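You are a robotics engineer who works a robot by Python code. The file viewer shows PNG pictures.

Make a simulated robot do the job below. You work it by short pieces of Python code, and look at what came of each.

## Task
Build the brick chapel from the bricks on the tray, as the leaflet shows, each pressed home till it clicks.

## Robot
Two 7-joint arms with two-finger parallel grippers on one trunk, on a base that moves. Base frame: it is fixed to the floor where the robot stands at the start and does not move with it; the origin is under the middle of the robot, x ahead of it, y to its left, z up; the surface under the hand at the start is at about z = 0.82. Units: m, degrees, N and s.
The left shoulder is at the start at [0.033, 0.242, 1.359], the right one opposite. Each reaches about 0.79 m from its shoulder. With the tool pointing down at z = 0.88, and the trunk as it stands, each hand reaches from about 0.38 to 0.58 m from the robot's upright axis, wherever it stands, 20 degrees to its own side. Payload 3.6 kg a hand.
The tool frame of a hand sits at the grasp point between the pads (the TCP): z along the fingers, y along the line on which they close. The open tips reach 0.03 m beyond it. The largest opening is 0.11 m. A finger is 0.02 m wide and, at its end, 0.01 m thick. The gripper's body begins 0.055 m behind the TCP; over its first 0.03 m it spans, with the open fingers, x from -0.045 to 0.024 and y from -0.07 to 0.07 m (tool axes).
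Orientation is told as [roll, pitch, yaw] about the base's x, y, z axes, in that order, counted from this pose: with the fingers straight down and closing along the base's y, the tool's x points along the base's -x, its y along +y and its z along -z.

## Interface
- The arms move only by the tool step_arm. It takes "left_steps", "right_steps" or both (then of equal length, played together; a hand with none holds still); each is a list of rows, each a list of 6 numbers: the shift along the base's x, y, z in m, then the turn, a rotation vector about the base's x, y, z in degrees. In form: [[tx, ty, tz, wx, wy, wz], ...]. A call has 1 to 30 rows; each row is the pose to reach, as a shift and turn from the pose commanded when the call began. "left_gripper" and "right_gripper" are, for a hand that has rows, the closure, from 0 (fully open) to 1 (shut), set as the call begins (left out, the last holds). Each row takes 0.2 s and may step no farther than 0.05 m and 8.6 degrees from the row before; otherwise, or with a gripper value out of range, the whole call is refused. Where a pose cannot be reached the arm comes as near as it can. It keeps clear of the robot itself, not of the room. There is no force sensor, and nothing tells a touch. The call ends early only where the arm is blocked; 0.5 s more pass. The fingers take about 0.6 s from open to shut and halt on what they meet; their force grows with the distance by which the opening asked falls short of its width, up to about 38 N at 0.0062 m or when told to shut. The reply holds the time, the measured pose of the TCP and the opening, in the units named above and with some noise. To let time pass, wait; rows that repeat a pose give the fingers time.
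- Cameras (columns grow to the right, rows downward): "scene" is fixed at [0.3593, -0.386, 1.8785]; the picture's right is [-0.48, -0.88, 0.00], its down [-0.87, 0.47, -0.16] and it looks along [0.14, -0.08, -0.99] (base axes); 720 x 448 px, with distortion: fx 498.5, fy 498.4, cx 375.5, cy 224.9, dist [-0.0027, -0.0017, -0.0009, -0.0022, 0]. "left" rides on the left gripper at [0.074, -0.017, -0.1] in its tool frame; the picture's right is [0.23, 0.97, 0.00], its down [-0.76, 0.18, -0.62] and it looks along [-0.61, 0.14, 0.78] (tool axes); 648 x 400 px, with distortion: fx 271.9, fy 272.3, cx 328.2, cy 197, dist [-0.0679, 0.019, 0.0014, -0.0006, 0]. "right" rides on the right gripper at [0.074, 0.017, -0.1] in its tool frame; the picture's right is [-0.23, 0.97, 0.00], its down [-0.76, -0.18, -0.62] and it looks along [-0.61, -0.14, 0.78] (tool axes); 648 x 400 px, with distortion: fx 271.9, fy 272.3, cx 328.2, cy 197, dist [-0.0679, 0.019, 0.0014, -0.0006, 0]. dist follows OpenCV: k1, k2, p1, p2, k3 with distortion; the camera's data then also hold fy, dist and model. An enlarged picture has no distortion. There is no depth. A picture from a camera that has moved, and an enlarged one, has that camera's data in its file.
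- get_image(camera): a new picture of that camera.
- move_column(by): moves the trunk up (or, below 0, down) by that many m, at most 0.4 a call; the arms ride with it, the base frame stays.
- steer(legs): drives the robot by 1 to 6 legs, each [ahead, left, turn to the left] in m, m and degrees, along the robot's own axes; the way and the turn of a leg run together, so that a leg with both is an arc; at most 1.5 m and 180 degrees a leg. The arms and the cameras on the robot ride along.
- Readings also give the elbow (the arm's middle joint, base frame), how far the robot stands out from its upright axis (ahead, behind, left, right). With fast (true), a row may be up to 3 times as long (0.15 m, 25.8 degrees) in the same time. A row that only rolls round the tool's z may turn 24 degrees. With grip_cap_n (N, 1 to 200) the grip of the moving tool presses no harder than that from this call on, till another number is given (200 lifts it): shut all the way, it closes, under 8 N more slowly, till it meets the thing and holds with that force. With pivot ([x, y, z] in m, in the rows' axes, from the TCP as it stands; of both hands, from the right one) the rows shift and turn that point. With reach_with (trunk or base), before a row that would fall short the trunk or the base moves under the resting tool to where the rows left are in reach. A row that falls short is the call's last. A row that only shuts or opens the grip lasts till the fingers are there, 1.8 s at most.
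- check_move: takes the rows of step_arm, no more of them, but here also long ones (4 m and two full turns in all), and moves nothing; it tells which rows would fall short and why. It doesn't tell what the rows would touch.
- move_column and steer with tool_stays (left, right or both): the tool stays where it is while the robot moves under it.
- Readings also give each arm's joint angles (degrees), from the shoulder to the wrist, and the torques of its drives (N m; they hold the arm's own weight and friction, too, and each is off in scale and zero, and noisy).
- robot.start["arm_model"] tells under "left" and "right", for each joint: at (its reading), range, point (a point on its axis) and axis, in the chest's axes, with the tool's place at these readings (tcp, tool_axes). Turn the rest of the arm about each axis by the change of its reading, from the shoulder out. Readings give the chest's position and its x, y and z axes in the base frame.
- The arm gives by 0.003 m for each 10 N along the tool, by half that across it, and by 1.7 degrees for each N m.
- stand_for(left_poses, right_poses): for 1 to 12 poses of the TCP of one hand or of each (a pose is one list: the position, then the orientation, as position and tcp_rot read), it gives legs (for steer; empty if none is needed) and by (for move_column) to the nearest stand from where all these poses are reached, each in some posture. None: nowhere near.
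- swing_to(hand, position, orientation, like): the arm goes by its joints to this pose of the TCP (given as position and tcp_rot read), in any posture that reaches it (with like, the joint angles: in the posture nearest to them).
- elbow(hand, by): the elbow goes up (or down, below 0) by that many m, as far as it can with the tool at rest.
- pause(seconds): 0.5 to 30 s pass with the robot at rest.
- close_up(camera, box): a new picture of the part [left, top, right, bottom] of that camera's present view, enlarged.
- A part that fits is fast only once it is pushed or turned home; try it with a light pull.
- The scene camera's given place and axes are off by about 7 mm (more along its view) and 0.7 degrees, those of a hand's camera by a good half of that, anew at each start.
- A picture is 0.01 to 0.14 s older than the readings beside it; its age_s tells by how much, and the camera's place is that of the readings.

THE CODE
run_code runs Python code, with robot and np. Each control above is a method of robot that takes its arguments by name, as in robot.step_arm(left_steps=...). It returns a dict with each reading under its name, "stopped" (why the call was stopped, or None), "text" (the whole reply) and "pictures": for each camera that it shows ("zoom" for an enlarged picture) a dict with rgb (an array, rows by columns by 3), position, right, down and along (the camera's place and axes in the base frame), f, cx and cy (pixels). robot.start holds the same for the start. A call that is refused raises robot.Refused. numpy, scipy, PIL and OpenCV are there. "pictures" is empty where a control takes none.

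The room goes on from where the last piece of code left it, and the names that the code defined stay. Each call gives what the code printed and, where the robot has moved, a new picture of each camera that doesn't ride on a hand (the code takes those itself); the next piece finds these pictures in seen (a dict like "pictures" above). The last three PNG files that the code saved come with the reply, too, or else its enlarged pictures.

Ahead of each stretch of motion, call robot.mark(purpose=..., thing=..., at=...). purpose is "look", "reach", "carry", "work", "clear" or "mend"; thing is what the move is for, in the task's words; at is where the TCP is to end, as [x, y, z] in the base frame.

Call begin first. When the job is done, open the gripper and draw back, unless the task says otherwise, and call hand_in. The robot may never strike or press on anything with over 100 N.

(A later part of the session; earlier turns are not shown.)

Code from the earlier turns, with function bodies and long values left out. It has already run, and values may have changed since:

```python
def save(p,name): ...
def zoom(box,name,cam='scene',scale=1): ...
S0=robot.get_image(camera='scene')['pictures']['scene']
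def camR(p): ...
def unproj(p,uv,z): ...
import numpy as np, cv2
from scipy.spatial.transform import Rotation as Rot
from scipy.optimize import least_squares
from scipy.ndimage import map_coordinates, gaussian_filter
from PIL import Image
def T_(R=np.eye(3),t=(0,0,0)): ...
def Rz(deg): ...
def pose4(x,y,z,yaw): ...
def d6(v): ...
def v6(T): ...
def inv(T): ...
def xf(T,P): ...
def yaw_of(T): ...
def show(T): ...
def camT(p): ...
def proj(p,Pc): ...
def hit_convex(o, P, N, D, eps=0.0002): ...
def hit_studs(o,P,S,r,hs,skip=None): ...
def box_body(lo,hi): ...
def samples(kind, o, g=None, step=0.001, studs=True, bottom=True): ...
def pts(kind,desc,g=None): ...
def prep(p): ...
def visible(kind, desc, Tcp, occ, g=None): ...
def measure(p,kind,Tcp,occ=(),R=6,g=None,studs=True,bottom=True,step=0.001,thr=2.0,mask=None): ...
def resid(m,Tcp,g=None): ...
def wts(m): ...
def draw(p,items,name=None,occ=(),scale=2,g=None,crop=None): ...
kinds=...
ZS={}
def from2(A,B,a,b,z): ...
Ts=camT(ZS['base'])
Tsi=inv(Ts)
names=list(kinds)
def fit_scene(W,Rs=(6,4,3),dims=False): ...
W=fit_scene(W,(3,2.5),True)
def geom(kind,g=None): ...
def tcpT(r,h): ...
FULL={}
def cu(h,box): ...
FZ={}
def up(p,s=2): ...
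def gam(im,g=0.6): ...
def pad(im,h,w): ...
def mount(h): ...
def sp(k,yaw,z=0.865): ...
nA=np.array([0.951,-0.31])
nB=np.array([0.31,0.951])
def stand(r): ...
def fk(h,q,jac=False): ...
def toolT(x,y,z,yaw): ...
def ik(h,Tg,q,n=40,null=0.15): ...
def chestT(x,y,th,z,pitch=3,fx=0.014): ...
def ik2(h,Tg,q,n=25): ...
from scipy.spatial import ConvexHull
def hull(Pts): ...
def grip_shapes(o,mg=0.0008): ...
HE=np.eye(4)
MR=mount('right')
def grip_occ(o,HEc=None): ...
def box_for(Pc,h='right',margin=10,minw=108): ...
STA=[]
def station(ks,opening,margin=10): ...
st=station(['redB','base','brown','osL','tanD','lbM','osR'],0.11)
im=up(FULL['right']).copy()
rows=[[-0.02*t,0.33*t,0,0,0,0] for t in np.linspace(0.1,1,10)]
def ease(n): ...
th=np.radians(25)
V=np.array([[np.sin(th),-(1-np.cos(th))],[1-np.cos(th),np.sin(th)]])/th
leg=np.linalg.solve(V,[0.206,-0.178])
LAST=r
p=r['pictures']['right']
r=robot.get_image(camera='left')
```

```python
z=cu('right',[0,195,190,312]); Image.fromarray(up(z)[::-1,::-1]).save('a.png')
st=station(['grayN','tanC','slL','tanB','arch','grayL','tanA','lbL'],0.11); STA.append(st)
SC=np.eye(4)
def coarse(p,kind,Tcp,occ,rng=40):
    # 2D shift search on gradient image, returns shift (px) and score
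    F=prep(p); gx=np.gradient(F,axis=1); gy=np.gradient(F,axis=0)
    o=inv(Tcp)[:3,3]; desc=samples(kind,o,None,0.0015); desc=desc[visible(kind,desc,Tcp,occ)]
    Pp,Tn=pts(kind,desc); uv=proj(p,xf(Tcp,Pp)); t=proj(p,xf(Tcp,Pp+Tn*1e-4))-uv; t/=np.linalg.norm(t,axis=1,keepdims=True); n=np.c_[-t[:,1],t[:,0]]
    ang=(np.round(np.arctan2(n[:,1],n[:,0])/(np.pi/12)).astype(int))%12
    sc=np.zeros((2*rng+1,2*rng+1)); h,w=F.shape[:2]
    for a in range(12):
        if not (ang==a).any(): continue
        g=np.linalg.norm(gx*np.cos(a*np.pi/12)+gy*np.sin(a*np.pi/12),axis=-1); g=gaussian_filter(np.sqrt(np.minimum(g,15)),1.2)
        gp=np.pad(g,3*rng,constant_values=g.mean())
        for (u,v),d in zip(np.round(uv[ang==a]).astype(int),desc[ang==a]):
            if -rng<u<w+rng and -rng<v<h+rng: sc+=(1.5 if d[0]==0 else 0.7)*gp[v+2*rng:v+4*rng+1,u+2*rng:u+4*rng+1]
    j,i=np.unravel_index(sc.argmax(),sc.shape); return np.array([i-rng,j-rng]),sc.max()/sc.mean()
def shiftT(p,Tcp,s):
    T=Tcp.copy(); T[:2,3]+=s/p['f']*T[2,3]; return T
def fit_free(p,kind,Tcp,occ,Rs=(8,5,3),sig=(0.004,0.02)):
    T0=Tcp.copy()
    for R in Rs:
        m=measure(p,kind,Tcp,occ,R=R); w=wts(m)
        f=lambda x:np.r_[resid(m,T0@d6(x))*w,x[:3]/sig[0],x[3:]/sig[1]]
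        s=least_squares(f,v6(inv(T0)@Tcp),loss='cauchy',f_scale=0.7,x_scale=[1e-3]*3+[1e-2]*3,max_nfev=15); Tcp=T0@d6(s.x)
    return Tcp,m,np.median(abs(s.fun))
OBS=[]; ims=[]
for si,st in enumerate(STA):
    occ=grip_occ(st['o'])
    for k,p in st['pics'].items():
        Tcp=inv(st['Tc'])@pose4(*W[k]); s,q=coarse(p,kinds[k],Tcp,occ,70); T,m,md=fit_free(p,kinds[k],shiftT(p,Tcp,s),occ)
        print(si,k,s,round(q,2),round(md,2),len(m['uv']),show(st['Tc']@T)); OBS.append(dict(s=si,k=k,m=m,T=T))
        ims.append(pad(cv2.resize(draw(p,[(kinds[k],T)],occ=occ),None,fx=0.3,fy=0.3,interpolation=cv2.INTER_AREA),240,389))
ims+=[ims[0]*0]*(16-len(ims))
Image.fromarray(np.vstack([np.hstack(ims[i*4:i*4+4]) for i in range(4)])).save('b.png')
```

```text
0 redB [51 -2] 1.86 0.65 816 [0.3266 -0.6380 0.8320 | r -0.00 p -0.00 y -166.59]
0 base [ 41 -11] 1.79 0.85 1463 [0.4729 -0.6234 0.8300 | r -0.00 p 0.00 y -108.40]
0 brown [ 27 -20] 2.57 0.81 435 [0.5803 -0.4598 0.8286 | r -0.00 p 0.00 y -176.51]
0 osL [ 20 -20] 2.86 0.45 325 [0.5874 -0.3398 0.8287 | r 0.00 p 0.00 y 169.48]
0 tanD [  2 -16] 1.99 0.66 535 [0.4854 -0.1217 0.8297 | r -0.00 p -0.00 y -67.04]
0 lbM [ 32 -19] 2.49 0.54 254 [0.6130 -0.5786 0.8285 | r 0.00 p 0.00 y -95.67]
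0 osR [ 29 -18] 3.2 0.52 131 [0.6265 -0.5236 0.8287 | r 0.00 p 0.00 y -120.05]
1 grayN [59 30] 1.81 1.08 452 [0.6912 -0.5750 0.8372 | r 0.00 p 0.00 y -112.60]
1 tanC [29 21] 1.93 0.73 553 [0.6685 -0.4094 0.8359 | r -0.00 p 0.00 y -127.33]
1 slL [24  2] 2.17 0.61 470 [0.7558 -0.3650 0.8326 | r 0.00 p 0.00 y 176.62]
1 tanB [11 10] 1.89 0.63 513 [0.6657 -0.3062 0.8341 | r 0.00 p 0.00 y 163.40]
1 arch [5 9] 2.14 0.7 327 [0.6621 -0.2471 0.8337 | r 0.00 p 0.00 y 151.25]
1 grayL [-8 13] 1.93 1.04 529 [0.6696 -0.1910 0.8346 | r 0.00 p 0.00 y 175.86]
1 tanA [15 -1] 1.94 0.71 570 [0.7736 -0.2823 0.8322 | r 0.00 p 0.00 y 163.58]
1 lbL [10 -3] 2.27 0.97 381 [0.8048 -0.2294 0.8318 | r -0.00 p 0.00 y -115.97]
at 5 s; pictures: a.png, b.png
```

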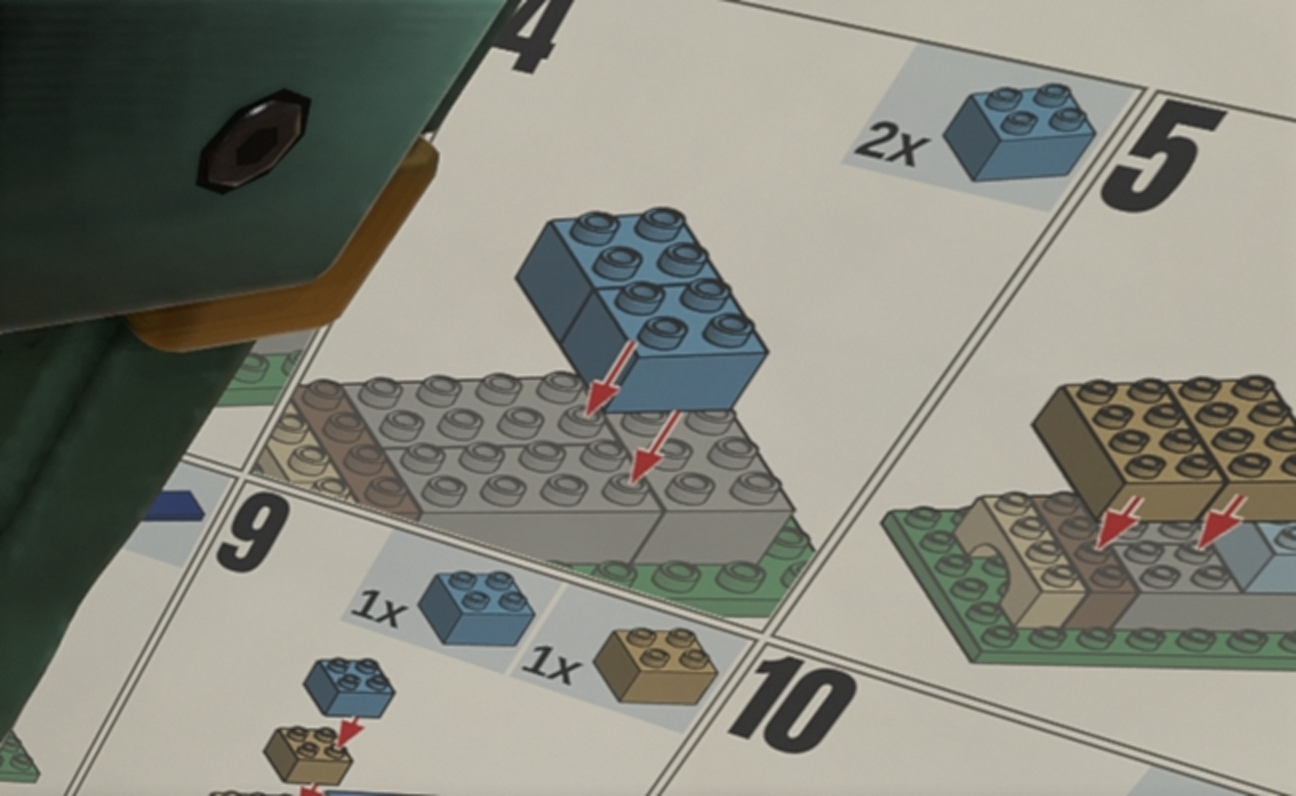

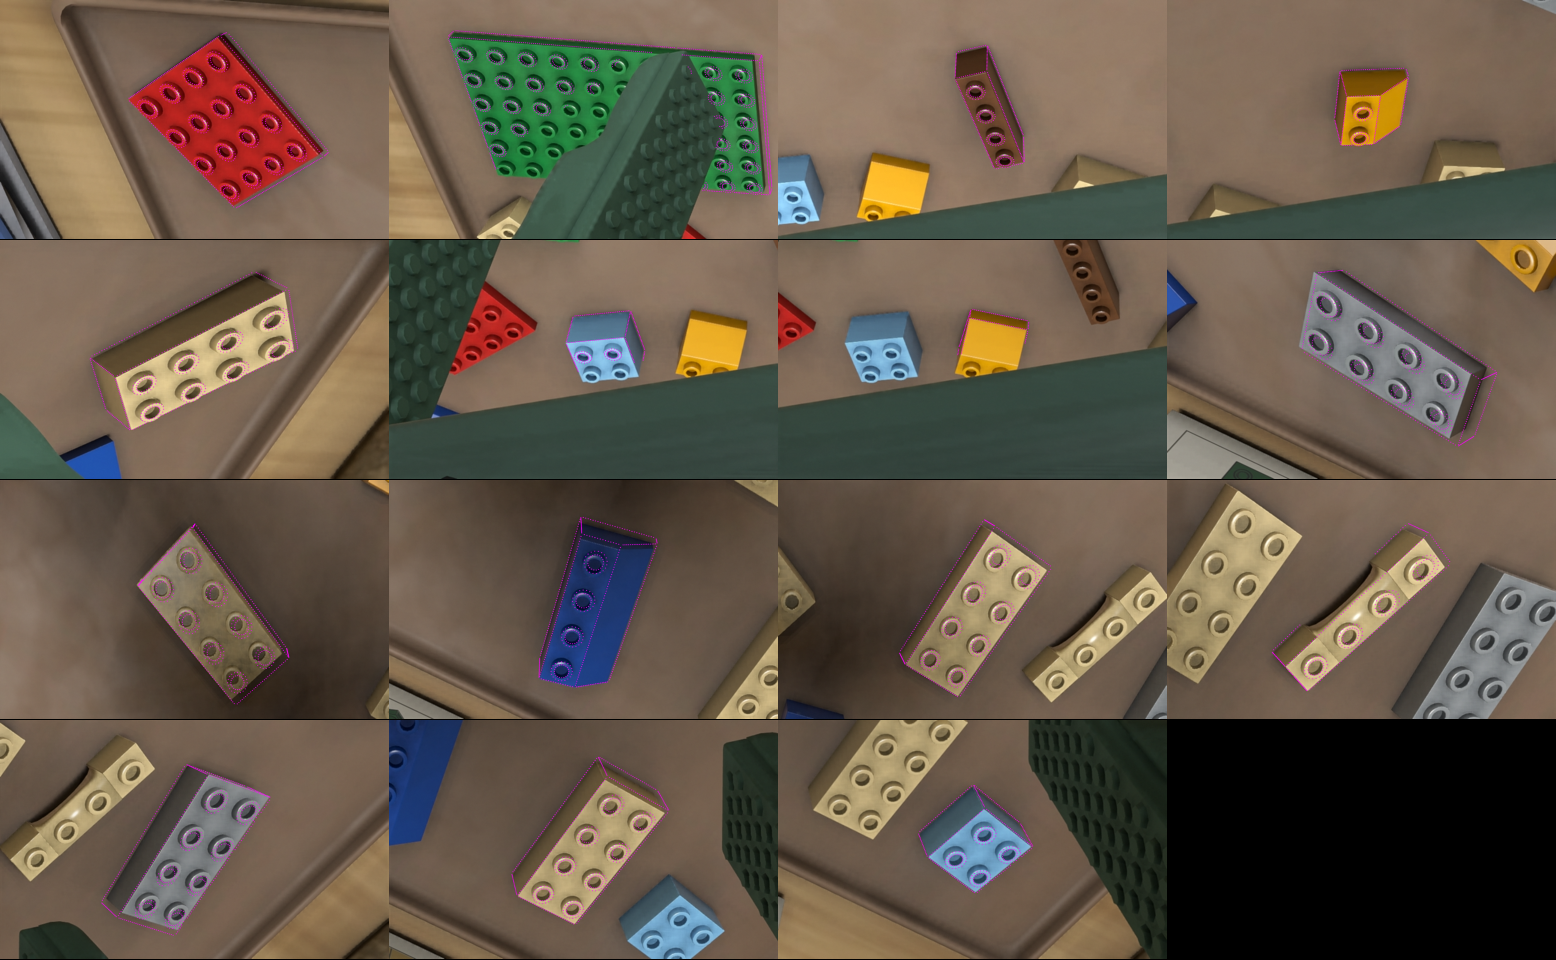

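```python
src3=r'''
def d6(v): return T_(cv2.Rodrigues(np.asarray(v[3:6],float))[0],v[:3])
def v6(T):
    R=T[:3,:3]; w=0.5*np.array([R[2,1]-R[1,2],R[0,2]-R[2,0],R[1,0]-R[0,1]]); s=np.linalg.norm(w); c=(np.trace(R)-1)/2
    return np.r_[T[:3,3],w*(np.arctan2(s,c)/s if s>1e-9 else 1)]
def Rz(deg):
    c,s=np.cos(np.radians(deg)),np.sin(np.radians(deg)); return np.array([[c,-s,0],[s,c,0],[0,0,1.]])
def lin(m,Tcp):
    p=m['p']; Pc=xf(Tcp,m['P']); r=((proj(p,Pc)-m['uv'])*m['n']).sum(1); n=m['n']; Z=Pc[:,2]
    g=p['f']*np.c_[n[:,0]/Z,n[:,1]/Z,-(n[:,0]*Pc[:,0]+n[:,1]*Pc[:,1])/Z**2]@Tcp[:3,:3]
    return r,np.c_[g,np.cross(m['P'],g)]
def info(m,Tcp,c=1.0):
    r,J=lin(m,Tcp); cc=c*m.get('c',1.0); w=wts(m)**2/(1+(r/cc)**2)/(0.5*m.get('c',1.0))**2*min(1,60/len(r))
    return (J*w[:,None]).T@J,(J*w[:,None]).T@r,r
def solve(x,obs,prior,it=8,c0=3.0,c1=0.7,cov=False):
    # obs: list of (m,fun,idx); prior: fun(x)->whitened residuals
    x=np.array(x,float); n=len(x)
    for k in range(it):
        c=c0*(c1/c0)**min(1,k/max(1,it-3)); H=np.zeros((n,n)); b=np.zeros(n)
        for m,fun,idx in obs:
            T=fun(x); Ti=inv(T); h,g,r=info(m,T,c); A=np.zeros((6,len(idx)))
            for j,i in enumerate(idx):
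                xx=x.copy(); xx[i]+=1e-6; A[:,j]=v6(Ti@fun(xx))/1e-6
            H[np.ix_(idx,idx)]+=A.T@h@A; b[idx]+=A.T@g; m['med']=np.median(abs(r))
        r0=prior(x); Jp=np.zeros((len(r0),n))
        for i in range(n):
            xx=x.copy(); xx[i]+=1e-6; Jp[:,i]=(prior(xx)-r0)/1e-6
        H+=Jp.T@Jp; b+=Jp.T@r0; x=x-np.linalg.solve(H+1e-6*np.eye(n),b)
    return (x,np.linalg.inv(H+1e-6*np.eye(n))) if cov else x
def fit_free(p,kind,Tcp,occ,Rs=(12,8,5,3),sig=(0.004,0.02)):
    T0=Tcp.copy(); x=np.zeros(6); sg=np.repeat(sig,3)
    for R in Rs:
        m=measure(p,kind,T0@d6(x),occ,R=R)
        x=solve(x,[(m,lambda x:T0@d6(x),list(range(6)))],lambda x:x/sg,6,R/2,0.7)
    return T0@d6(x),m,m['med']
'''
exec(src3)
OBS=[]; ims=[]
for si,st in enumerate(STA):
    occ=grip_occ(st['o'])
    for k,p in st['pics'].items():
        Tcp=inv(st['Tc'])@pose4(*W[k]); s,q=coarse(p,kinds[k],Tcp,occ,70); T,m,md=fit_free(p,kinds[k],shiftT(p,Tcp,s),occ,sig=(0.01,0.03))
        print(si,k,s,round(q,2),round(md,2),len(m['uv']),show(st['Tc']@T)); OBS.append(dict(s=si,k=k,m=m,T=T))
        ims.append(pad(cv2.resize(draw(p,[(kinds[k],T)],occ=occ),None,fx=0.3,fy=0.3,interpolation=cv2.INTER_AREA),240,389))
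ims+=[ims[0]*0]*(16-len(ims))
Image.fromarray(np.vstack([np.hstack(ims[i*4:i*4+4]) for i in range(4)])).save('b.png')
```

```text
0 redB [51 -2] 1.86 0.31 932 [0.3278 -0.6463 0.8218 | r 0.08 p -0.00 y -166.40]
0 base [ 41 -11] 1.79 0.58 1639 [0.4757 -0.6285 0.8240 | r -0.34 p -0.31 y -108.40]
0 brown [ 27 -20] 2.57 0.15 434 [0.5899 -0.4624 0.8185 | r -0.14 p 0.64 y -176.07]
0 osL [ 20 -20] 2.86 0.27 325 [0.5952 -0.3392 0.8207 | r -0.21 p 0.32 y 169.17]
0 tanD [  2 -16] 1.99 0.35 614 [0.4917 -0.1153 0.8207 | r 0.32 p -0.04 y -66.92]
0 lbM [ 32 -19] 2.49 0.15 254 [0.6198 -0.5828 0.8220 | r 0.87 p -0.36 y -95.56]
0 osR [ 29 -18] 3.2 0.11 131 [0.6348 -0.5262 0.8210 | r 0.42 p 3.02 y -116.69]
1 grayN [59 30] 1.81 0.66 601 [0.6940 -0.5855 0.8212 | r 0.80 p -2.50 y -113.45]
1 tanC [29 21] 1.93 0.5 557 [0.6696 -0.4105 0.8372 | r 5.05 p 1.86 y -127.05]
1 slL [24  2] 2.17 0.21 542 [0.7618 -0.3638 0.8215 | r -0.22 p 0.56 y 176.69]
1 tanB [11 10] 1.89 0.14 598 [0.6686 -0.3031 0.8221 | r -0.24 p 0.25 y 163.54]
1 arch [5 9] 2.14 0.28 379 [0.6651 -0.2417 0.8220 | r -0.74 p 0.08 y 151.53]
1 grayL [-8 13] 1.93 0.34 636 [0.6708 -0.1819 0.8209 | r -0.35 p 0.66 y 175.84]
1 tanA [15 -1] 1.94 0.22 644 [0.7794 -0.2789 0.8220 | r -0.24 p 0.34 y 163.78]
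1 lbL [10 -3] 2.27 0.25 384 [0.8109 -0.2241 0.8216 | r 0.48 p 0.37 y -115.83]
at 5 s; pictures: b.png
```

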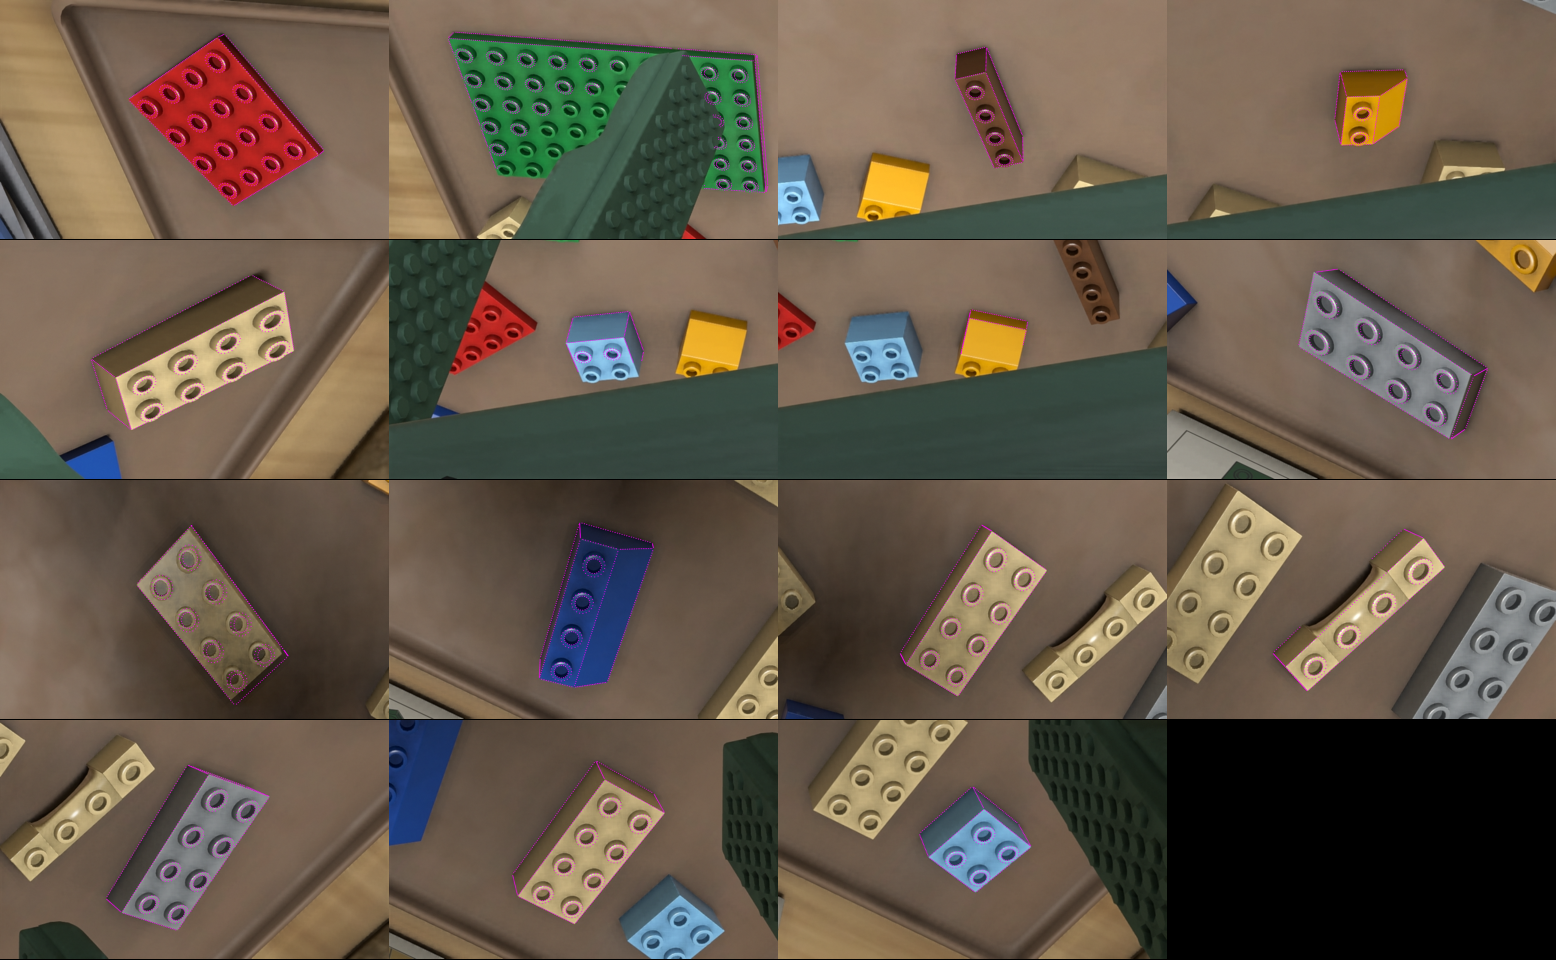

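```python
CAL=dict(W={k:W[k].copy() for k in names},z=0.822,SC=np.zeros(6),HE=np.zeros(6),fg=np.array([0.0093,0.055,0.030]))
MS={k:measure(ZS[k],kinds[k],Tsi@pose4(*W[k]),R=2.5) for k in names}
FC=[(FZ['r1'],(412,78),1,-1,0.11),(FZ['r1'],(493,233),-1,-1,0.11),(FZ['r2'],(159,101),1,1,0.11),(FZ['r2'],(158,285),-1,1,0.11)]
def BA(it=8,verbose=True):
    global HE,W
    n=len(names); ix={k:3*i for i,k in enumerate(names)}; iz=3*n; iS=iz+1; iH=iS+6; iF=iH+6; iD=iF+3
    x0=np.r_[np.concatenate([[CAL['W'][k][0],CAL['W'][k][1],np.radians(CAL['W'][k][3])] for k in names]),CAL['z'],CAL['SC'],CAL['HE'],CAL['fg'],np.concatenate([s['d'] for s in STA])]
    PW=lambda x,k:pose4(x[ix[k]],x[ix[k]+1],x[iz],np.degrees(x[ix[k]+2]))
    obs=[]
    for k in names: obs.append((MS[k],lambda x,k=k:inv(Ts@d6(x[iS:iS+6]))@PW(x,k),[ix[k],ix[k]+1,ix[k]+2,iz]+list(range(iS,iS+6))))
    MRi=inv(MR)
    for o in OBS:
        k=o['k']; j=iD+6*o['s']; Tt=STA[o['s']]['Tc']@MRi
        obs.append((o['m'],lambda x,k=k,j=j,Tt=Tt:inv(Tt@d6(x[j:j+6])@MR@d6(x[iH:iH+6]))@PW(x,k),[ix[k],ix[k]+1,ix[k]+2,iz]+list(range(iH,iH+6))+list(range(j,j+6))))
    sd=np.tile([5e-4]*3+[0.0012]*3,len(STA))
    def prior(x):
        Tct=inv(MR@d6(x[iH:iH+6])); w,Y,zt=x[iF:iF+3]
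        fr=[(proj(p,xf(Tct,[sx*w,sy*(Y-0.055+op/2),zt]))-np.array(uv))/2.0 for p,uv,sx,sy,op in FC]
        return np.r_[x[iS:iS+3]/0.008,x[iS+3:iS+6]/0.012,x[iH:iH+3]/0.004,x[iH+3:iH+6]/0.007,(x[iF:iF+3]-[0.0095,0.055,0.030])/[0.001,0.0005,0.0004],x[iD:]/sd,np.concatenate(fr)]
    x,C=solve(x0,obs,prior,it,CAL.get('c0',30),0.7,True); CAL['c0']=2; s=np.sqrt(np.diag(C))
    for k in names: CAL['W'][k]=np.array([x[ix[k]],x[ix[k]+1],x[iz],np.degrees(x[ix[k]+2])])
    CAL.update(z=x[iz],SC=x[iS:iS+6],HE=x[iH:iH+6],fg=x[iF:iF+3]); HE=d6(CAL['HE']); W={k:CAL['W'][k].copy() for k in names}
    for i,st in enumerate(STA): st['d']=x[iD+6*i:iD+6*i+6]
    if verbose:
        print('z',x[iz],s[iz],'\nSC',CAL['SC'],s[iS:iS+6],'\nHE',CAL['HE'],s[iH:iH+6],'\nfg',CAL['fg'],s[iF:iF+3],'\ncam in tool',(MR@HE)[:3,3],'\nfinger res',prior(x)[-2*len(FC):]*2)
        print('d',np.array([st['d'] for st in STA])[-4:]*1000); print([(o['k'],round(o['m']['med'],2)) for o in OBS][-20:])
def camW(st): return st['Tc']@inv(MR)@d6(st['d'])@MR@HE
def remeasure(R=3):
    for k in names: MS[k]=measure(ZS[k],kinds[k],inv(Ts@d6(CAL['SC']))@pose4(*W[k]),R=2.5)
    for o in OBS:
        st=STA[o['s']]; o['m']=measure(st['pics'][o['k']],kinds[o['k']],inv(camW(st))@pose4(*W[o['k']]),grip_occ(st['o']),R=R)
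BA(12); remeasure(5); BA(); remeasure(3); BA()
for k in names: print(k,W[k],round(MS[k]['med'],2))
```

```text
z 0.822719147989476 0.0012035133739412072 
SC [-0.0023 -0.0024  0.0077 -0.0035 -0.0037 -0.0014] [0.0008 0.0011 0.0013 0.0009 0.0007 0.0015] 
HE [-0.0017  0.0012 -0.0012  0.0037  0.0005  0.0017] [0.0002 0.0003 0.0013 0.0009 0.0013 0.0012] 
fg [0.0095 0.0549 0.03  ] [0.0001 0.0004 0.0004] 
cam in tool [ 0.0742  0.0153 -0.1017] 
finger res [ 0.0741  1.0518 -0.095   0.2438 -0.1296 -1.0018 -0.2278 -0.2911]
d [[-0.4962 -0.2317 -0.5689  0.7474 -0.0697 -0.1334]
 [ 0.3643  0.4288  0.5402 -1.1497  0.1467  0.6187]]
[('redB', np.float64(0.35)), ('base', np.float64(0.6)), ('brown', np.float64(0.37)), ('osL', np.float64(0.3)), ('tanD', np.float64(0.35)), ('lbM', np.float64(0.26)), ('osR', np.float64(0.27)), ('grayN', np.float64(0.53)), ('tanC', np.float64(3.05)), ('slL', np.float64(0.23)), ('tanB', np.float64(0.22)), ('arch', np.float64(0.32)), ('grayL', np.float64(0.44)), ('tanA', np.float64(0.26)), ('lbL', np.float64(0.29))]
z 0.8226927057703042 0.0012033000256236907 
SC [-0.0025 -0.0026  0.0076 -0.0037 -0.0034 -0.0016] [0.0008 0.0011 0.0013 0.0009 0.0007 0.0015] 
HE [-0.0017  0.0013 -0.0012  0.0039  0.0005  0.0017] [0.0002 0.0003 0.0013 0.0009 0.0013 0.0012] 
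fg [0.0095 0.0549 0.03  ] [0.0001 0.0004 0.0004] 
cam in tool [ 0.0742  0.0153 -0.1018] 
finger res [ 0.0904  1.0038 -0.1152  0.2176 -0.1211 -0.9616 -0.2212 -0.2514]
d [[-0.4779 -0.2158 -0.6029  0.9107 -0.0729 -0.0982]
 [ 0.3555  0.4065  0.5747 -1.2961  0.1611  0.552 ]]
[('redB', np.float64(0.42)), ('base', np.float64(0.38)), ('brown', np.float64(0.4)), ('osL', np.float64(0.33)), ('tanD', np.float64(0.43)), ('lbM', np.float64(0.28)), ('osR', np.float64(0.22)), ('grayN', np.float64(0.36)), ('tanC', np.float64(0.31)), ('slL', np.float64(0.24)), ('tanB', np.float64(0.24)), ('arch', np.float64(0.41)), ('grayL', np.float64(0.44)), ('tanA', np.float64(0.29)), ('lbL', np.float64(0.32))]
z 0.8227230749865964 0.0012031475109411393 
SC [-0.0024 -0.0026  0.0076 -0.0037 -0.0036 -0.0016] [0.0008 0.0011 0.0013 0.0009 0.0007 0.0015] 
HE [-0.0017  0.0012 -0.0012  0.0038  0.0006  0.0017] [0.0002 0.0003 0.0013 0.0009 0.0013 0.0012] 
fg [0.0095 0.0549 0.03  ] [0.0001 0.0004 0.0004] 
cam in tool [ 0.0742  0.0153 -0.1017] 
finger res [ 0.0829  1.0103 -0.1101  0.2188 -0.1192 -0.965  -0.228  -0.2566]
d [[-0.4873 -0.2167 -0.5908  0.8664 -0.0579 -0.1218]
 [ 0.3633  0.4117  0.5625 -1.2551  0.1409  0.5783]]
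[('redB', np.float64(0.36)), ('base', np.float64(0.34)), ('brown', np.float64(0.34)), ('osL', np.float64(0.31)), ('tanD', np.float64(0.37)), ('lbM', np.float64(0.28)), ('osR', np.float64(0.2)), ('grayN', np.float64(0.34)), ('tanC', np.float64(0.28)), ('slL', np.float64(0.23)), ('tanB', np.float64(0.22)), ('arch', np.float64(0.33)), ('grayL', np.float64(0.43)), ('tanA', np.float64(0.28)), ('lbL', np.float64(0.3))]
base [   0.4759   -0.6324    0.8227 -108.2689] 0.32
grayN [   0.6918   -0.5858    0.8227 -112.5568] 0.16
grayL [  0.6693  -0.1833   0.8227 175.9606] 0.12
grayF [  0.5184  -0.2444   0.8227 142.6213] 0.15
tanA [  0.7779  -0.28     0.8227 163.7062] 0.16
tanB [  0.6672  -0.3039   0.8227 163.4714] 0.17
tanC [   0.669    -0.4125    0.8227 -127.2683] 0.2
tanD [  0.491   -0.1169   0.8227 -66.9757] 0.13
arch [  0.6637  -0.2426   0.8227 151.3351] 0.22
brown [   0.5861   -0.4634    0.8227 -176.3211] 0.49
lbL [   0.8092   -0.2256    0.8227 -115.9784] 0.16
lbM [  0.6186  -0.5844   0.8227 -95.6904] 0.17
lbR [   0.652    -0.7747    0.8227 -152.0346] 0.22
tan22 [   0.539    -0.7333    0.8227 -159.5131] 0.24
redA [   0.5831   -0.66      0.8227 -158.5495] 0.28
redB [   0.3268   -0.6483    0.8227 -166.4396] 0.3
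slL [  0.7599  -0.3651   0.8227 176.6651] 0.26
slR [   0.6774   -0.7042    0.8227 -138.7301] 0.4
btile [   0.5667   -0.1421    0.8227 -160.6025] 0.08
osL [  0.5936  -0.3409   0.8227 169.2717] 0.2
osR [   0.6322   -0.5284    0.8227 -119.9744] 0.31
otile [   0.7651   -0.1623    0.8227 -121.6782] 0.21
at 5 s; pictures: none, as the robot has not moved
```

```python
def ray(p,uv,Tc):
    xy=np.array([(uv[0]-p['cx'])/p['f'],(uv[1]-p['cy'])/p['f']])
    if 'dist' in p: xy=cv2.undistortPoints(np.array([[uv]],float),np.array([[p['f'],0,p['cx']],[0,p['fy'],p['cy']],[0,0,1]]),np.array(p['dist']))[0,0]
    d=Tc[:3,:3]@np.r_[xy,1]; return Tc[:3,3],d/np.linalg.norm(d)
def tri(rs):
    A=sum(np.eye(3)-np.outer(d,d) for o,d in rs); b=sum((np.eye(3)-np.outer(d,d))@o for o,d in rs); X=np.linalg.solve(A,b)
    return X,[np.linalg.norm(np.cross(X-o,d)) for o,d in rs]
TS=Ts@d6(CAL['SC'])
for a,b in [((370.6,17.5),(75,218)),((419,87),(89,63)),((232,120),(362,190))]:
    X,e=tri([ray(S0,a,TS),ray(STA[1]['full'],b,camW(STA[1]))]); print(X,'a',X[:2]@nA,'b',X[:2]@nB,e)
src4=r'''
from scipy.ndimage import gaussian_filter1d
def rows_for(T0,way,T1,vmax=0.045,wmax=8.0,rot=(0.0,1.0),rnd=0.02,v0=0.012,v1=0.008,acc=0.5,nmin=2):
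    # smooth path from T0 through the points of way to T1; the turn is spread over the share rot of the way
    Pp=np.array([T0[:3,3]]+[np.array(w,float) for w in way]+[T1[:3,3]])
    out=[Pp[0]]
    for i in range(1,len(Pp)-1):
        a,b,c=Pp[i-1],Pp[i],Pp[i+1]; la,lc=np.linalg.norm(a-b),np.linalg.norm(c-b)
        ra=min(rnd if i==1 else 3*rnd,la*(0.6 if i==1 else 0.5)); rc=min(rnd if i==len(Pp)-2 else 3*rnd,lc*(0.6 if i==len(Pp)-2 else 0.5))
        A=b+(a-b)/max(la,1e-9)*ra; C=b+(c-b)/max(lc,1e-9)*rc
        out+=[(1-t)**2*A+2*t*(1-t)*b+t*t*C for t in np.linspace(0,1,12)]
    out=np.array(out+[Pp[-1]]); s=np.r_[0,np.cumsum(np.linalg.norm(np.diff(out,axis=0),axis=1)+1e-9)]; L=s[-1]
    rv=np.degrees(Rot.from_matrix(T1[:3,:3]@T0[:3,:3].T).as_rotvec()); ang=np.linalg.norm(rv)
    u=np.linspace(0,1,600); Q=np.c_[[np.interp(u*L,s,out[:,k]) for k in range(3)]].T
    f=np.clip((u-rot[0])/(rot[1]-rot[0]),0,1); f=0.6*f+0.4*(3*f*f-2*f**3)
    um=(u[1:]+u[:-1])/2*L
    v=np.minimum(vmax,np.minimum(v0+acc*1.4*um,v1+acc*(L-um)))
    dt=np.maximum(np.diff(u)*L/v,np.diff(f)*ang/wmax); t=np.r_[0,np.cumsum(dt)]
    n=max(nmin,int(np.ceil(t[-1]))); tt=np.arange(1,n+1)/n*t[-1]
    return np.c_[np.c_[[np.interp(tt,t,Q[:,k]) for k in range(3)]].T-T0[:3,3],np.interp(tt,t,f)[:,None]*rv]
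def apply_row(T,row): return T_(Rot.from_rotvec(np.radians(row[3:])).as_matrix()@T[:3,:3],T[:3,3]+np.array(row[:3]))
def diffrow(T0,T1): return np.r_[T1[:3,3]-T0[:3,3],np.degrees(Rot.from_matrix(T1[:3,:3]@T0[:3,:3].T).as_rotvec())]
def tshow(T): return show(T@T_(np.diag([-1.,1,-1])))
LOG=[]
def run(rows,opening=None,quiet=False,**kw):
    global CMD,LAST
    rows=np.array(rows,float); a=dict(right_steps=rows.tolist(),**kw)
    if opening is not None: a['right_gripper']=float(np.clip(1-opening/0.11,0,1))
    r=robot.step_arm(**a); LAST=r; CMD=apply_row(CMD,rows[-1]); e=diffrow(CMD,tcpT(r,'right')); LOG.append((r['t'],CMD.copy(),e,r['right_joint torques']))
    if not quiet: print('t %.1f n=%d cmd %s err mm %s deg %s open %.4f q %s elbow z %.3f chest z %.3f'%(r['t'],len(rows),tshow(CMD),(e[:3]*1000).round(1),e[3:].round(1),r['right_opening'],np.round(r['right_joint angles']).astype(int),r['right_elbow'][2],r['chest position'][2]))
    if r['stopped']: print('STOPPED',r['stopped'],r['text']); raise RuntimeError('stopped')
    return r
def chk(rows):
    t=robot.check_move(right_steps=np.array(rows).tolist())['text']
    if not t.startswith('every row is in reach'): print('CHECK:',t); return False
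    return True
'''
exec(src4)
CMD=toolT(0.6828,-0.3956,1.0866,25.3)
ZT=CAL['z']
Tg=toolT(W['grayN'][0],W['grayN'][1],0.888,W['grayN'][3]+90)
rows=rows_for(CMD,[Tg[:3,3]+[0,0,0.06]],Tg,rot=(0,0.85)); print(rows, chk(rows))
```

```text
[ 0.8449 -0.6337  0.9883] a 0.9999400278076271 b -0.34071282402055 [np.float64(0.001079974404603565), np.float64(0.0010799744046036083)]
[ 0.7374 -0.6948  0.825 ] a 0.9166692840387273 b -0.43211352607521286 [np.float64(0.0026417853458139576), np.float64(0.0026417853458139775)]
[ 0.8699 -0.296   0.8147] a 0.9190297424451535 b -0.011784059343398203 [np.float64(0.00044083337887615166), np.float64(0.00044083337887616895)]
[[  0.0007  -0.0138  -0.0101   0.       0.      -2.2378]
 [  0.002   -0.0412  -0.03     0.       0.      -7.9656]
 [  0.0034  -0.0719  -0.0524   0.       0.     -15.8831]
 [  0.0048  -0.1     -0.0729   0.       0.     -23.8006]
 [  0.0061  -0.128   -0.0933   0.       0.     -31.7181]
 [  0.0075  -0.1586  -0.1156   0.       0.     -39.6356]
 [  0.0089  -0.1877  -0.1443   0.       0.     -46.5156]
 [  0.009   -0.1902  -0.1716   0.       0.     -47.8568]
 [  0.009   -0.1902  -0.1884   0.       0.     -47.8568]
 [  0.009   -0.1902  -0.1986   0.       0.     -47.8568]] True
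at 5 s; pictures: scene
```

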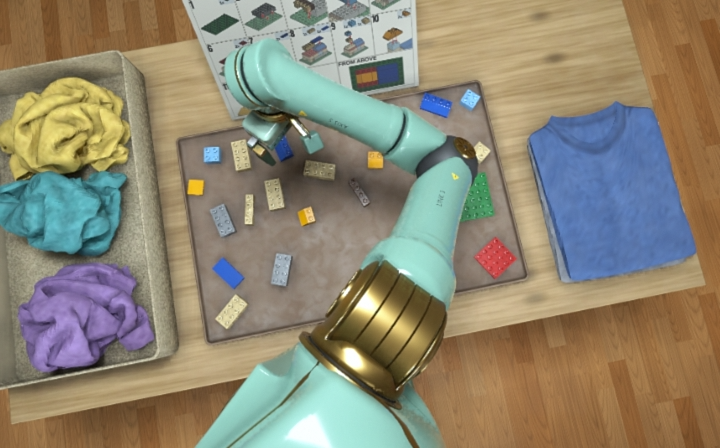

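```python
robot.mark(purpose='reach',thing='grey 2x4 brick (step 2)',at=[float(W['grayN'][0]),float(W['grayN'][1]),0.86])
r=run(rows,opening=0.082)
def look_tray(ks,add=True,R0=10,img='a.png'):
    st=station(ks,LAST['right_opening']); occ=grip_occ(st['o']); ims=[]
    if add: STA.append(st)
    for k in ks:
        p=st['pics'][k]; Tcp=inv(camW(st))@pose4(*W[k]); s,q=coarse(p,kinds[k],Tcp,occ,20)
        T,m,md=fit_free(p,kinds[k],shiftT(p,Tcp,s),occ,Rs=(8,5,3),sig=(0.002,0.005))
        print(k,'shift',s,'med %.2f n %d'%(md,len(m['uv'])),show(camW(st)@T),'vs',W[k]); st.setdefault('T',{})[k]=T
        if add: OBS.append(dict(s=len(STA)-1,k=k,m=m,T=T))
        ims.append(draw(p,[(kinds[k],T)],occ=occ))
    if img: Image.fromarray(ims[0]).save(img)
    return st
st=look_tray(['grayN'])
Image.fromarray(up(st['full'])).save('b.png')
```

```text
t 7.5 n=10 cmd [0.6918 -0.5858 0.8880 | r 0.00 p 0.00 y -22.56] err mm [-0.5  0.3  1. ] deg [0.  0.3 0.1] open 0.0819 q [ 10  15  52  81 141 121 133] elbow z 1.071 chest z 1.359
grayN shift [20 19] med 0.67 n 21 [0.6962 -0.5836 0.8248 | r -0.00 p -0.01 y -112.58] vs [   0.6918   -0.5858    0.8227 -112.5568]
at 8 s; pictures: scene, a.png, b.png
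```

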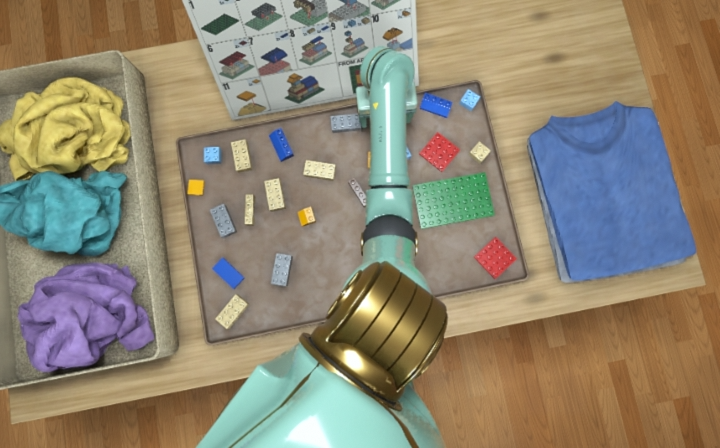

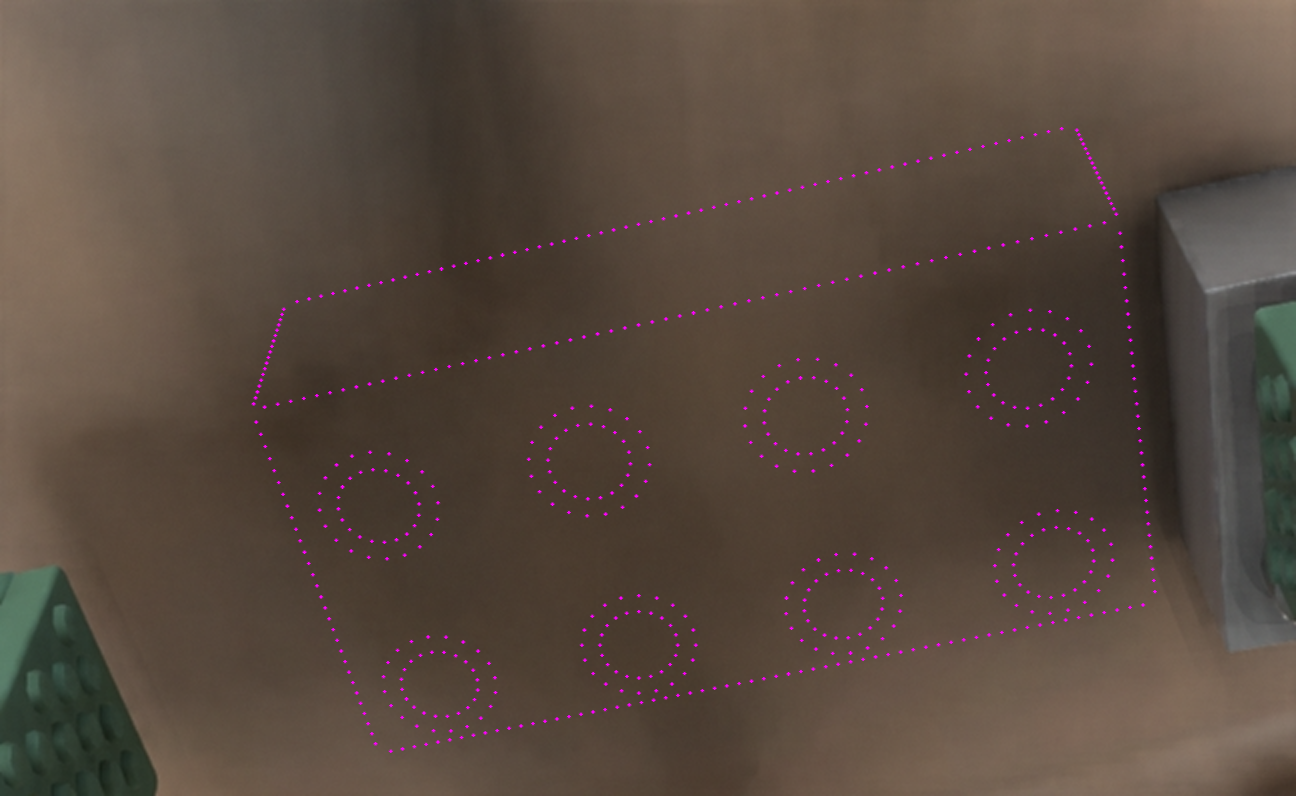

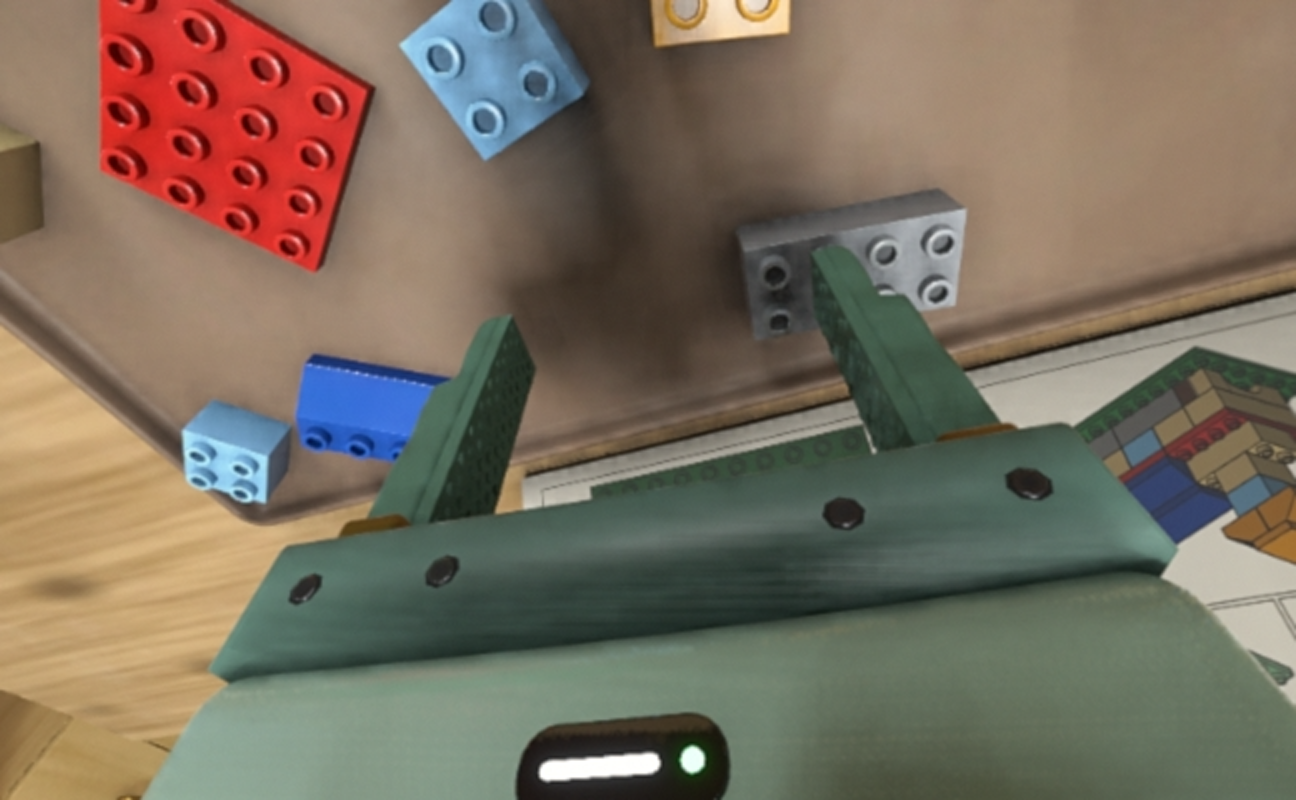

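```python
OBS.pop(); STA.pop()
S1=robot.get_image(camera='scene')['pictures']['scene']
d=np.abs(S1['rgb'].astype(int)-S0['rgb'].astype(int)).sum(-1)
Image.fromarray(np.hstack([cv2.resize(S1['rgb'][60:360,160:560],None,fx=2,fy=2),cv2.resize(np.stack([np.clip(d*2,0,255).astype(np.uint8)]*3,-1)[60:360,160:560],None,fx=2,fy=2)])).save('b.png')
p=st['full']; Tc=camW(st)
def onz(p,uv,Tc,z):
    o,d=ray(p,uv,Tc); return o+d*(z-o[2])/d[2]
A=onz(p,(940/2,240/2),Tc,ZT+0.0232); B=onz(p,(774/2,273/2),Tc,ZT+0.0232)
Wn,s=from2(A,B,(-1.5,-.5),(1.5,-.5),ZT); print(Wn,s)
WN={k:None for k in names}  # present poses of parts that have moved since the first pictures
def Wc(k): return WN[k] if WN[k] is not None else W[k]
WN['grayN']=Wn
def station(ks,opening,margin=10):
    full=robot.get_image(camera='right')['pictures']['right']; Tc=camT(full); st=dict(full=full,Tc=Tc,pics={},o=opening,d=np.zeros(6),cmd=CMD.copy())
    for k in ks:
        Pc=xf(inv(Tc@HE)@pose4(*Wc(k)),geom(kinds[k])['V'])
        st['pics'][k]=cu('right',box_for(Pc,margin=margin))
    return st
def look_tray(ks,add=True,img='a.png'):
    st=station(ks,LAST['right_opening']); occ=grip_occ(st['o']); ims=[]; st['T']={}; st['ok']={}
    if add: STA.append(st)
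    for k in ks:
        p=st['pics'][k]; Tcp=inv(camW(st))@pose4(*Wc(k)); s,q=coarse(p,kinds[k],Tcp,occ,20)
        T,m,md=fit_free(p,kinds[k],shiftT(p,Tcp,s),occ,Rs=(8,5,3),sig=(0.002,0.005))
        fr=len(m['uv'])/m['ntot']; dv=np.linalg.norm((T-Tcp)[:3,3])
        print(k,'shift',s,'med %.2f found %.2f'%(md,fr),show(camW(st)@T),'vs',Wc(k)); st['T'][k]=T; st['ok'][k]=fr>0.5 and md<1.0
        if add and WN[k] is None and st['ok'][k] and dv<0.003: OBS.append(dict(s=len(STA)-1,k=k,m=m,T=T))
        ims.append(draw(p,[(kinds[k],T)],occ=occ))
    if img: Image.fromarray(ims[0]).save(img)
    return st
st=look_tray(['grayN','redA','lbM','lbR','slR'])
```

```text
[   0.7207   -0.5363    0.8227 -112.5089] 0.9819521190248912
grayN shift [20 20] med 0.27 found 0.32 [0.7259 -0.5352 0.8235 | r 0.24 p 0.21 y -112.86] vs [   0.7207   -0.5363    0.8227 -112.5089]
redA shift [2 2] med 0.47 found 0.98 [0.5835 -0.6606 0.8220 | r 0.07 p -0.04 y -158.50] vs [   0.5831   -0.66      0.8227 -158.5495]
lbM shift [2 5] med 0.35 found 1.00 [0.6192 -0.5847 0.8224 | r -0.24 p -0.06 y -95.55] vs [  0.6186  -0.5844   0.8227 -95.6904]
lbR shift [5 0] med 0.39 found 0.99 [0.6526 -0.7754 0.8219 | r 0.19 p -0.32 y -152.16] vs [   0.652    -0.7747    0.8227 -152.0346]
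slR shift [3 1] med 0.37 found 0.99 [0.6779 -0.7057 0.8210 | r -0.56 p 0.01 y -138.64] vs [   0.6774   -0.7042    0.8227 -138.7301]
at 8 s; pictures: b.png, a.png
```

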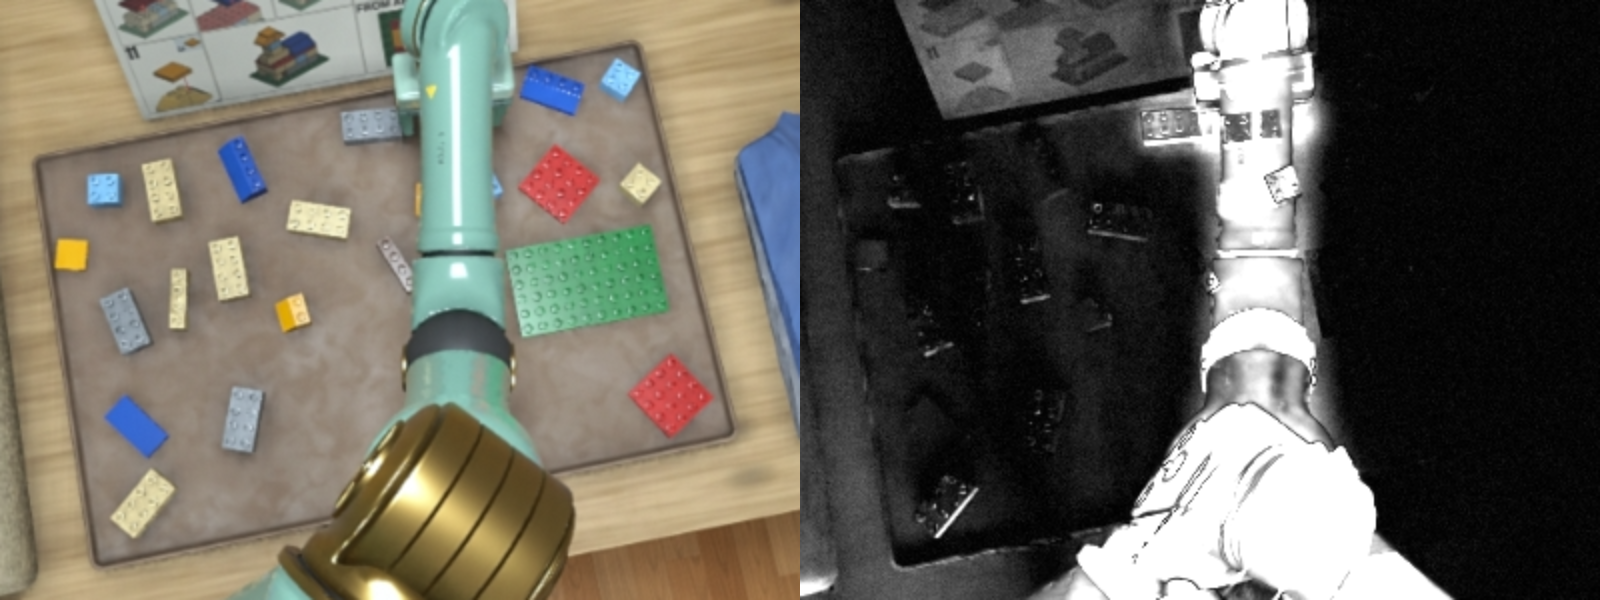

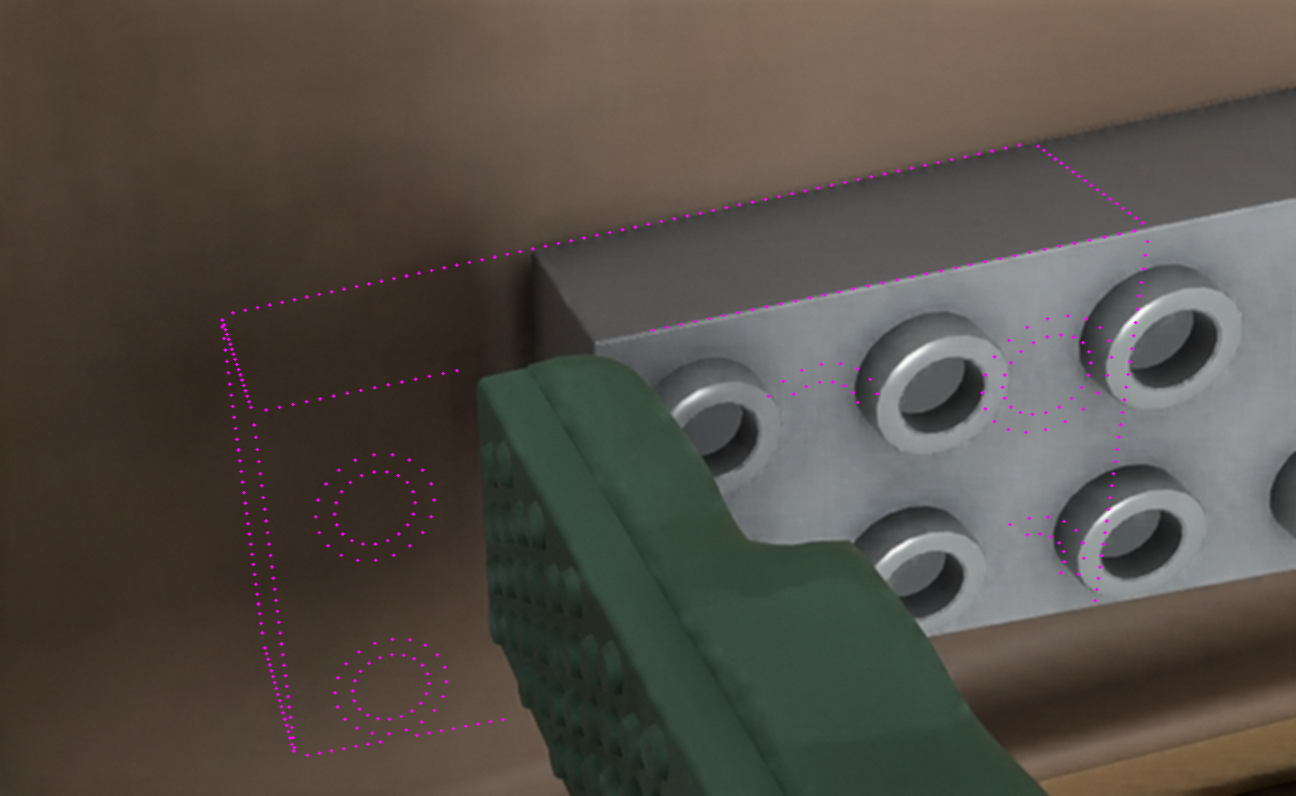

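```python
p=st['pics']['grayN']; Tc=camW(st)
A=onz(p,(1170/2,345/2),Tc,ZT+0.0232); B=onz(p,(722/2,428/2),Tc,ZT+0.0232)
WN['grayN'],s=from2(A,B,(-0.5,-.5),(1.5,-.5),ZT); print(WN['grayN'],s)
for i in range(2):
    s2=look_tray(['grayN'],add=False); T=camW(s2)@s2['T']['grayN']; WN['grayN']=np.array([T[0,3],T[1,3],ZT,yaw_of(T)])
print(robot.get_image(camera='right')['text'])
BA(); print(W['base'])
print(WN['grayN'][:2]@nA, WN['grayN'][:2]@nB)
```

```text
[   0.7355   -0.5121    0.8227 -113.8733] 0.976585856094785
grayN shift [-2  2] med 0.34 found 0.98 [0.7363 -0.5122 0.8221 | r -0.01 p -0.14 y -113.07] vs [   0.7355   -0.5121    0.8227 -113.8733]
grayN shift [-2 -2] med 0.29 found 0.98 [0.7364 -0.5122 0.8219 | r 0.00 p -0.02 y -112.98] vs [   0.7363   -0.5122    0.8227 -113.073 ]
taken
z 0.8226858794771558 0.0010331146152869556 
SC [-0.0022 -0.0026  0.0076 -0.0035 -0.0036 -0.0017] [0.0008 0.001  0.0011 0.0009 0.0007 0.0012] 
HE [-0.0018  0.0012 -0.0015  0.003   0.0009  0.0016] [0.0002 0.0003 0.0011 0.0008 0.001  0.0011] 
fg [0.0095 0.055  0.03  ] [0.0001 0.0004 0.0004] 
cam in tool [ 0.0744  0.0153 -0.1019] 
finger res [ 0.1904  0.9097  0.0319  0.1176  0.0227 -0.8353 -0.1913 -0.1339]
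d [[-0.6942 -0.3989 -0.3609  0.8847  0.6231 -0.0567]
 [ 0.2102  0.256   0.7664 -1.121   0.749   0.6557]
 [ 0.481   0.0796 -0.4319 -0.0383 -1.2966 -0.2125]]
[('redB', np.float64(0.37)), ('base', np.float64(0.34)), ('brown', np.float64(0.34)), ('osL', np.float64(0.32)), ('tanD', np.float64(0.38)), ('lbM', np.float64(0.29)), ('osR', np.float64(0.22)), ('grayN', np.float64(0.34)), ('tanC', np.float64(0.28)), ('slL', np.float64(0.23)), ('tanB', np.float64(0.22)), ('arch', np.float64(0.33)), ('grayL', np.float64(0.43)), ('tanA', np.float64(0.27)), ('lbL', np.float64(0.29)), ('redA', np.float64(0.51)), ('lbM', np.float64(0.41)), ('lbR', np.float64(0.58)), ('slR', np.float64(0.39))]
[   0.476    -0.6326    0.8227 -108.2628]
0.859065111867057 -0.2587909067089694
at 8 s; pictures: a.png
```

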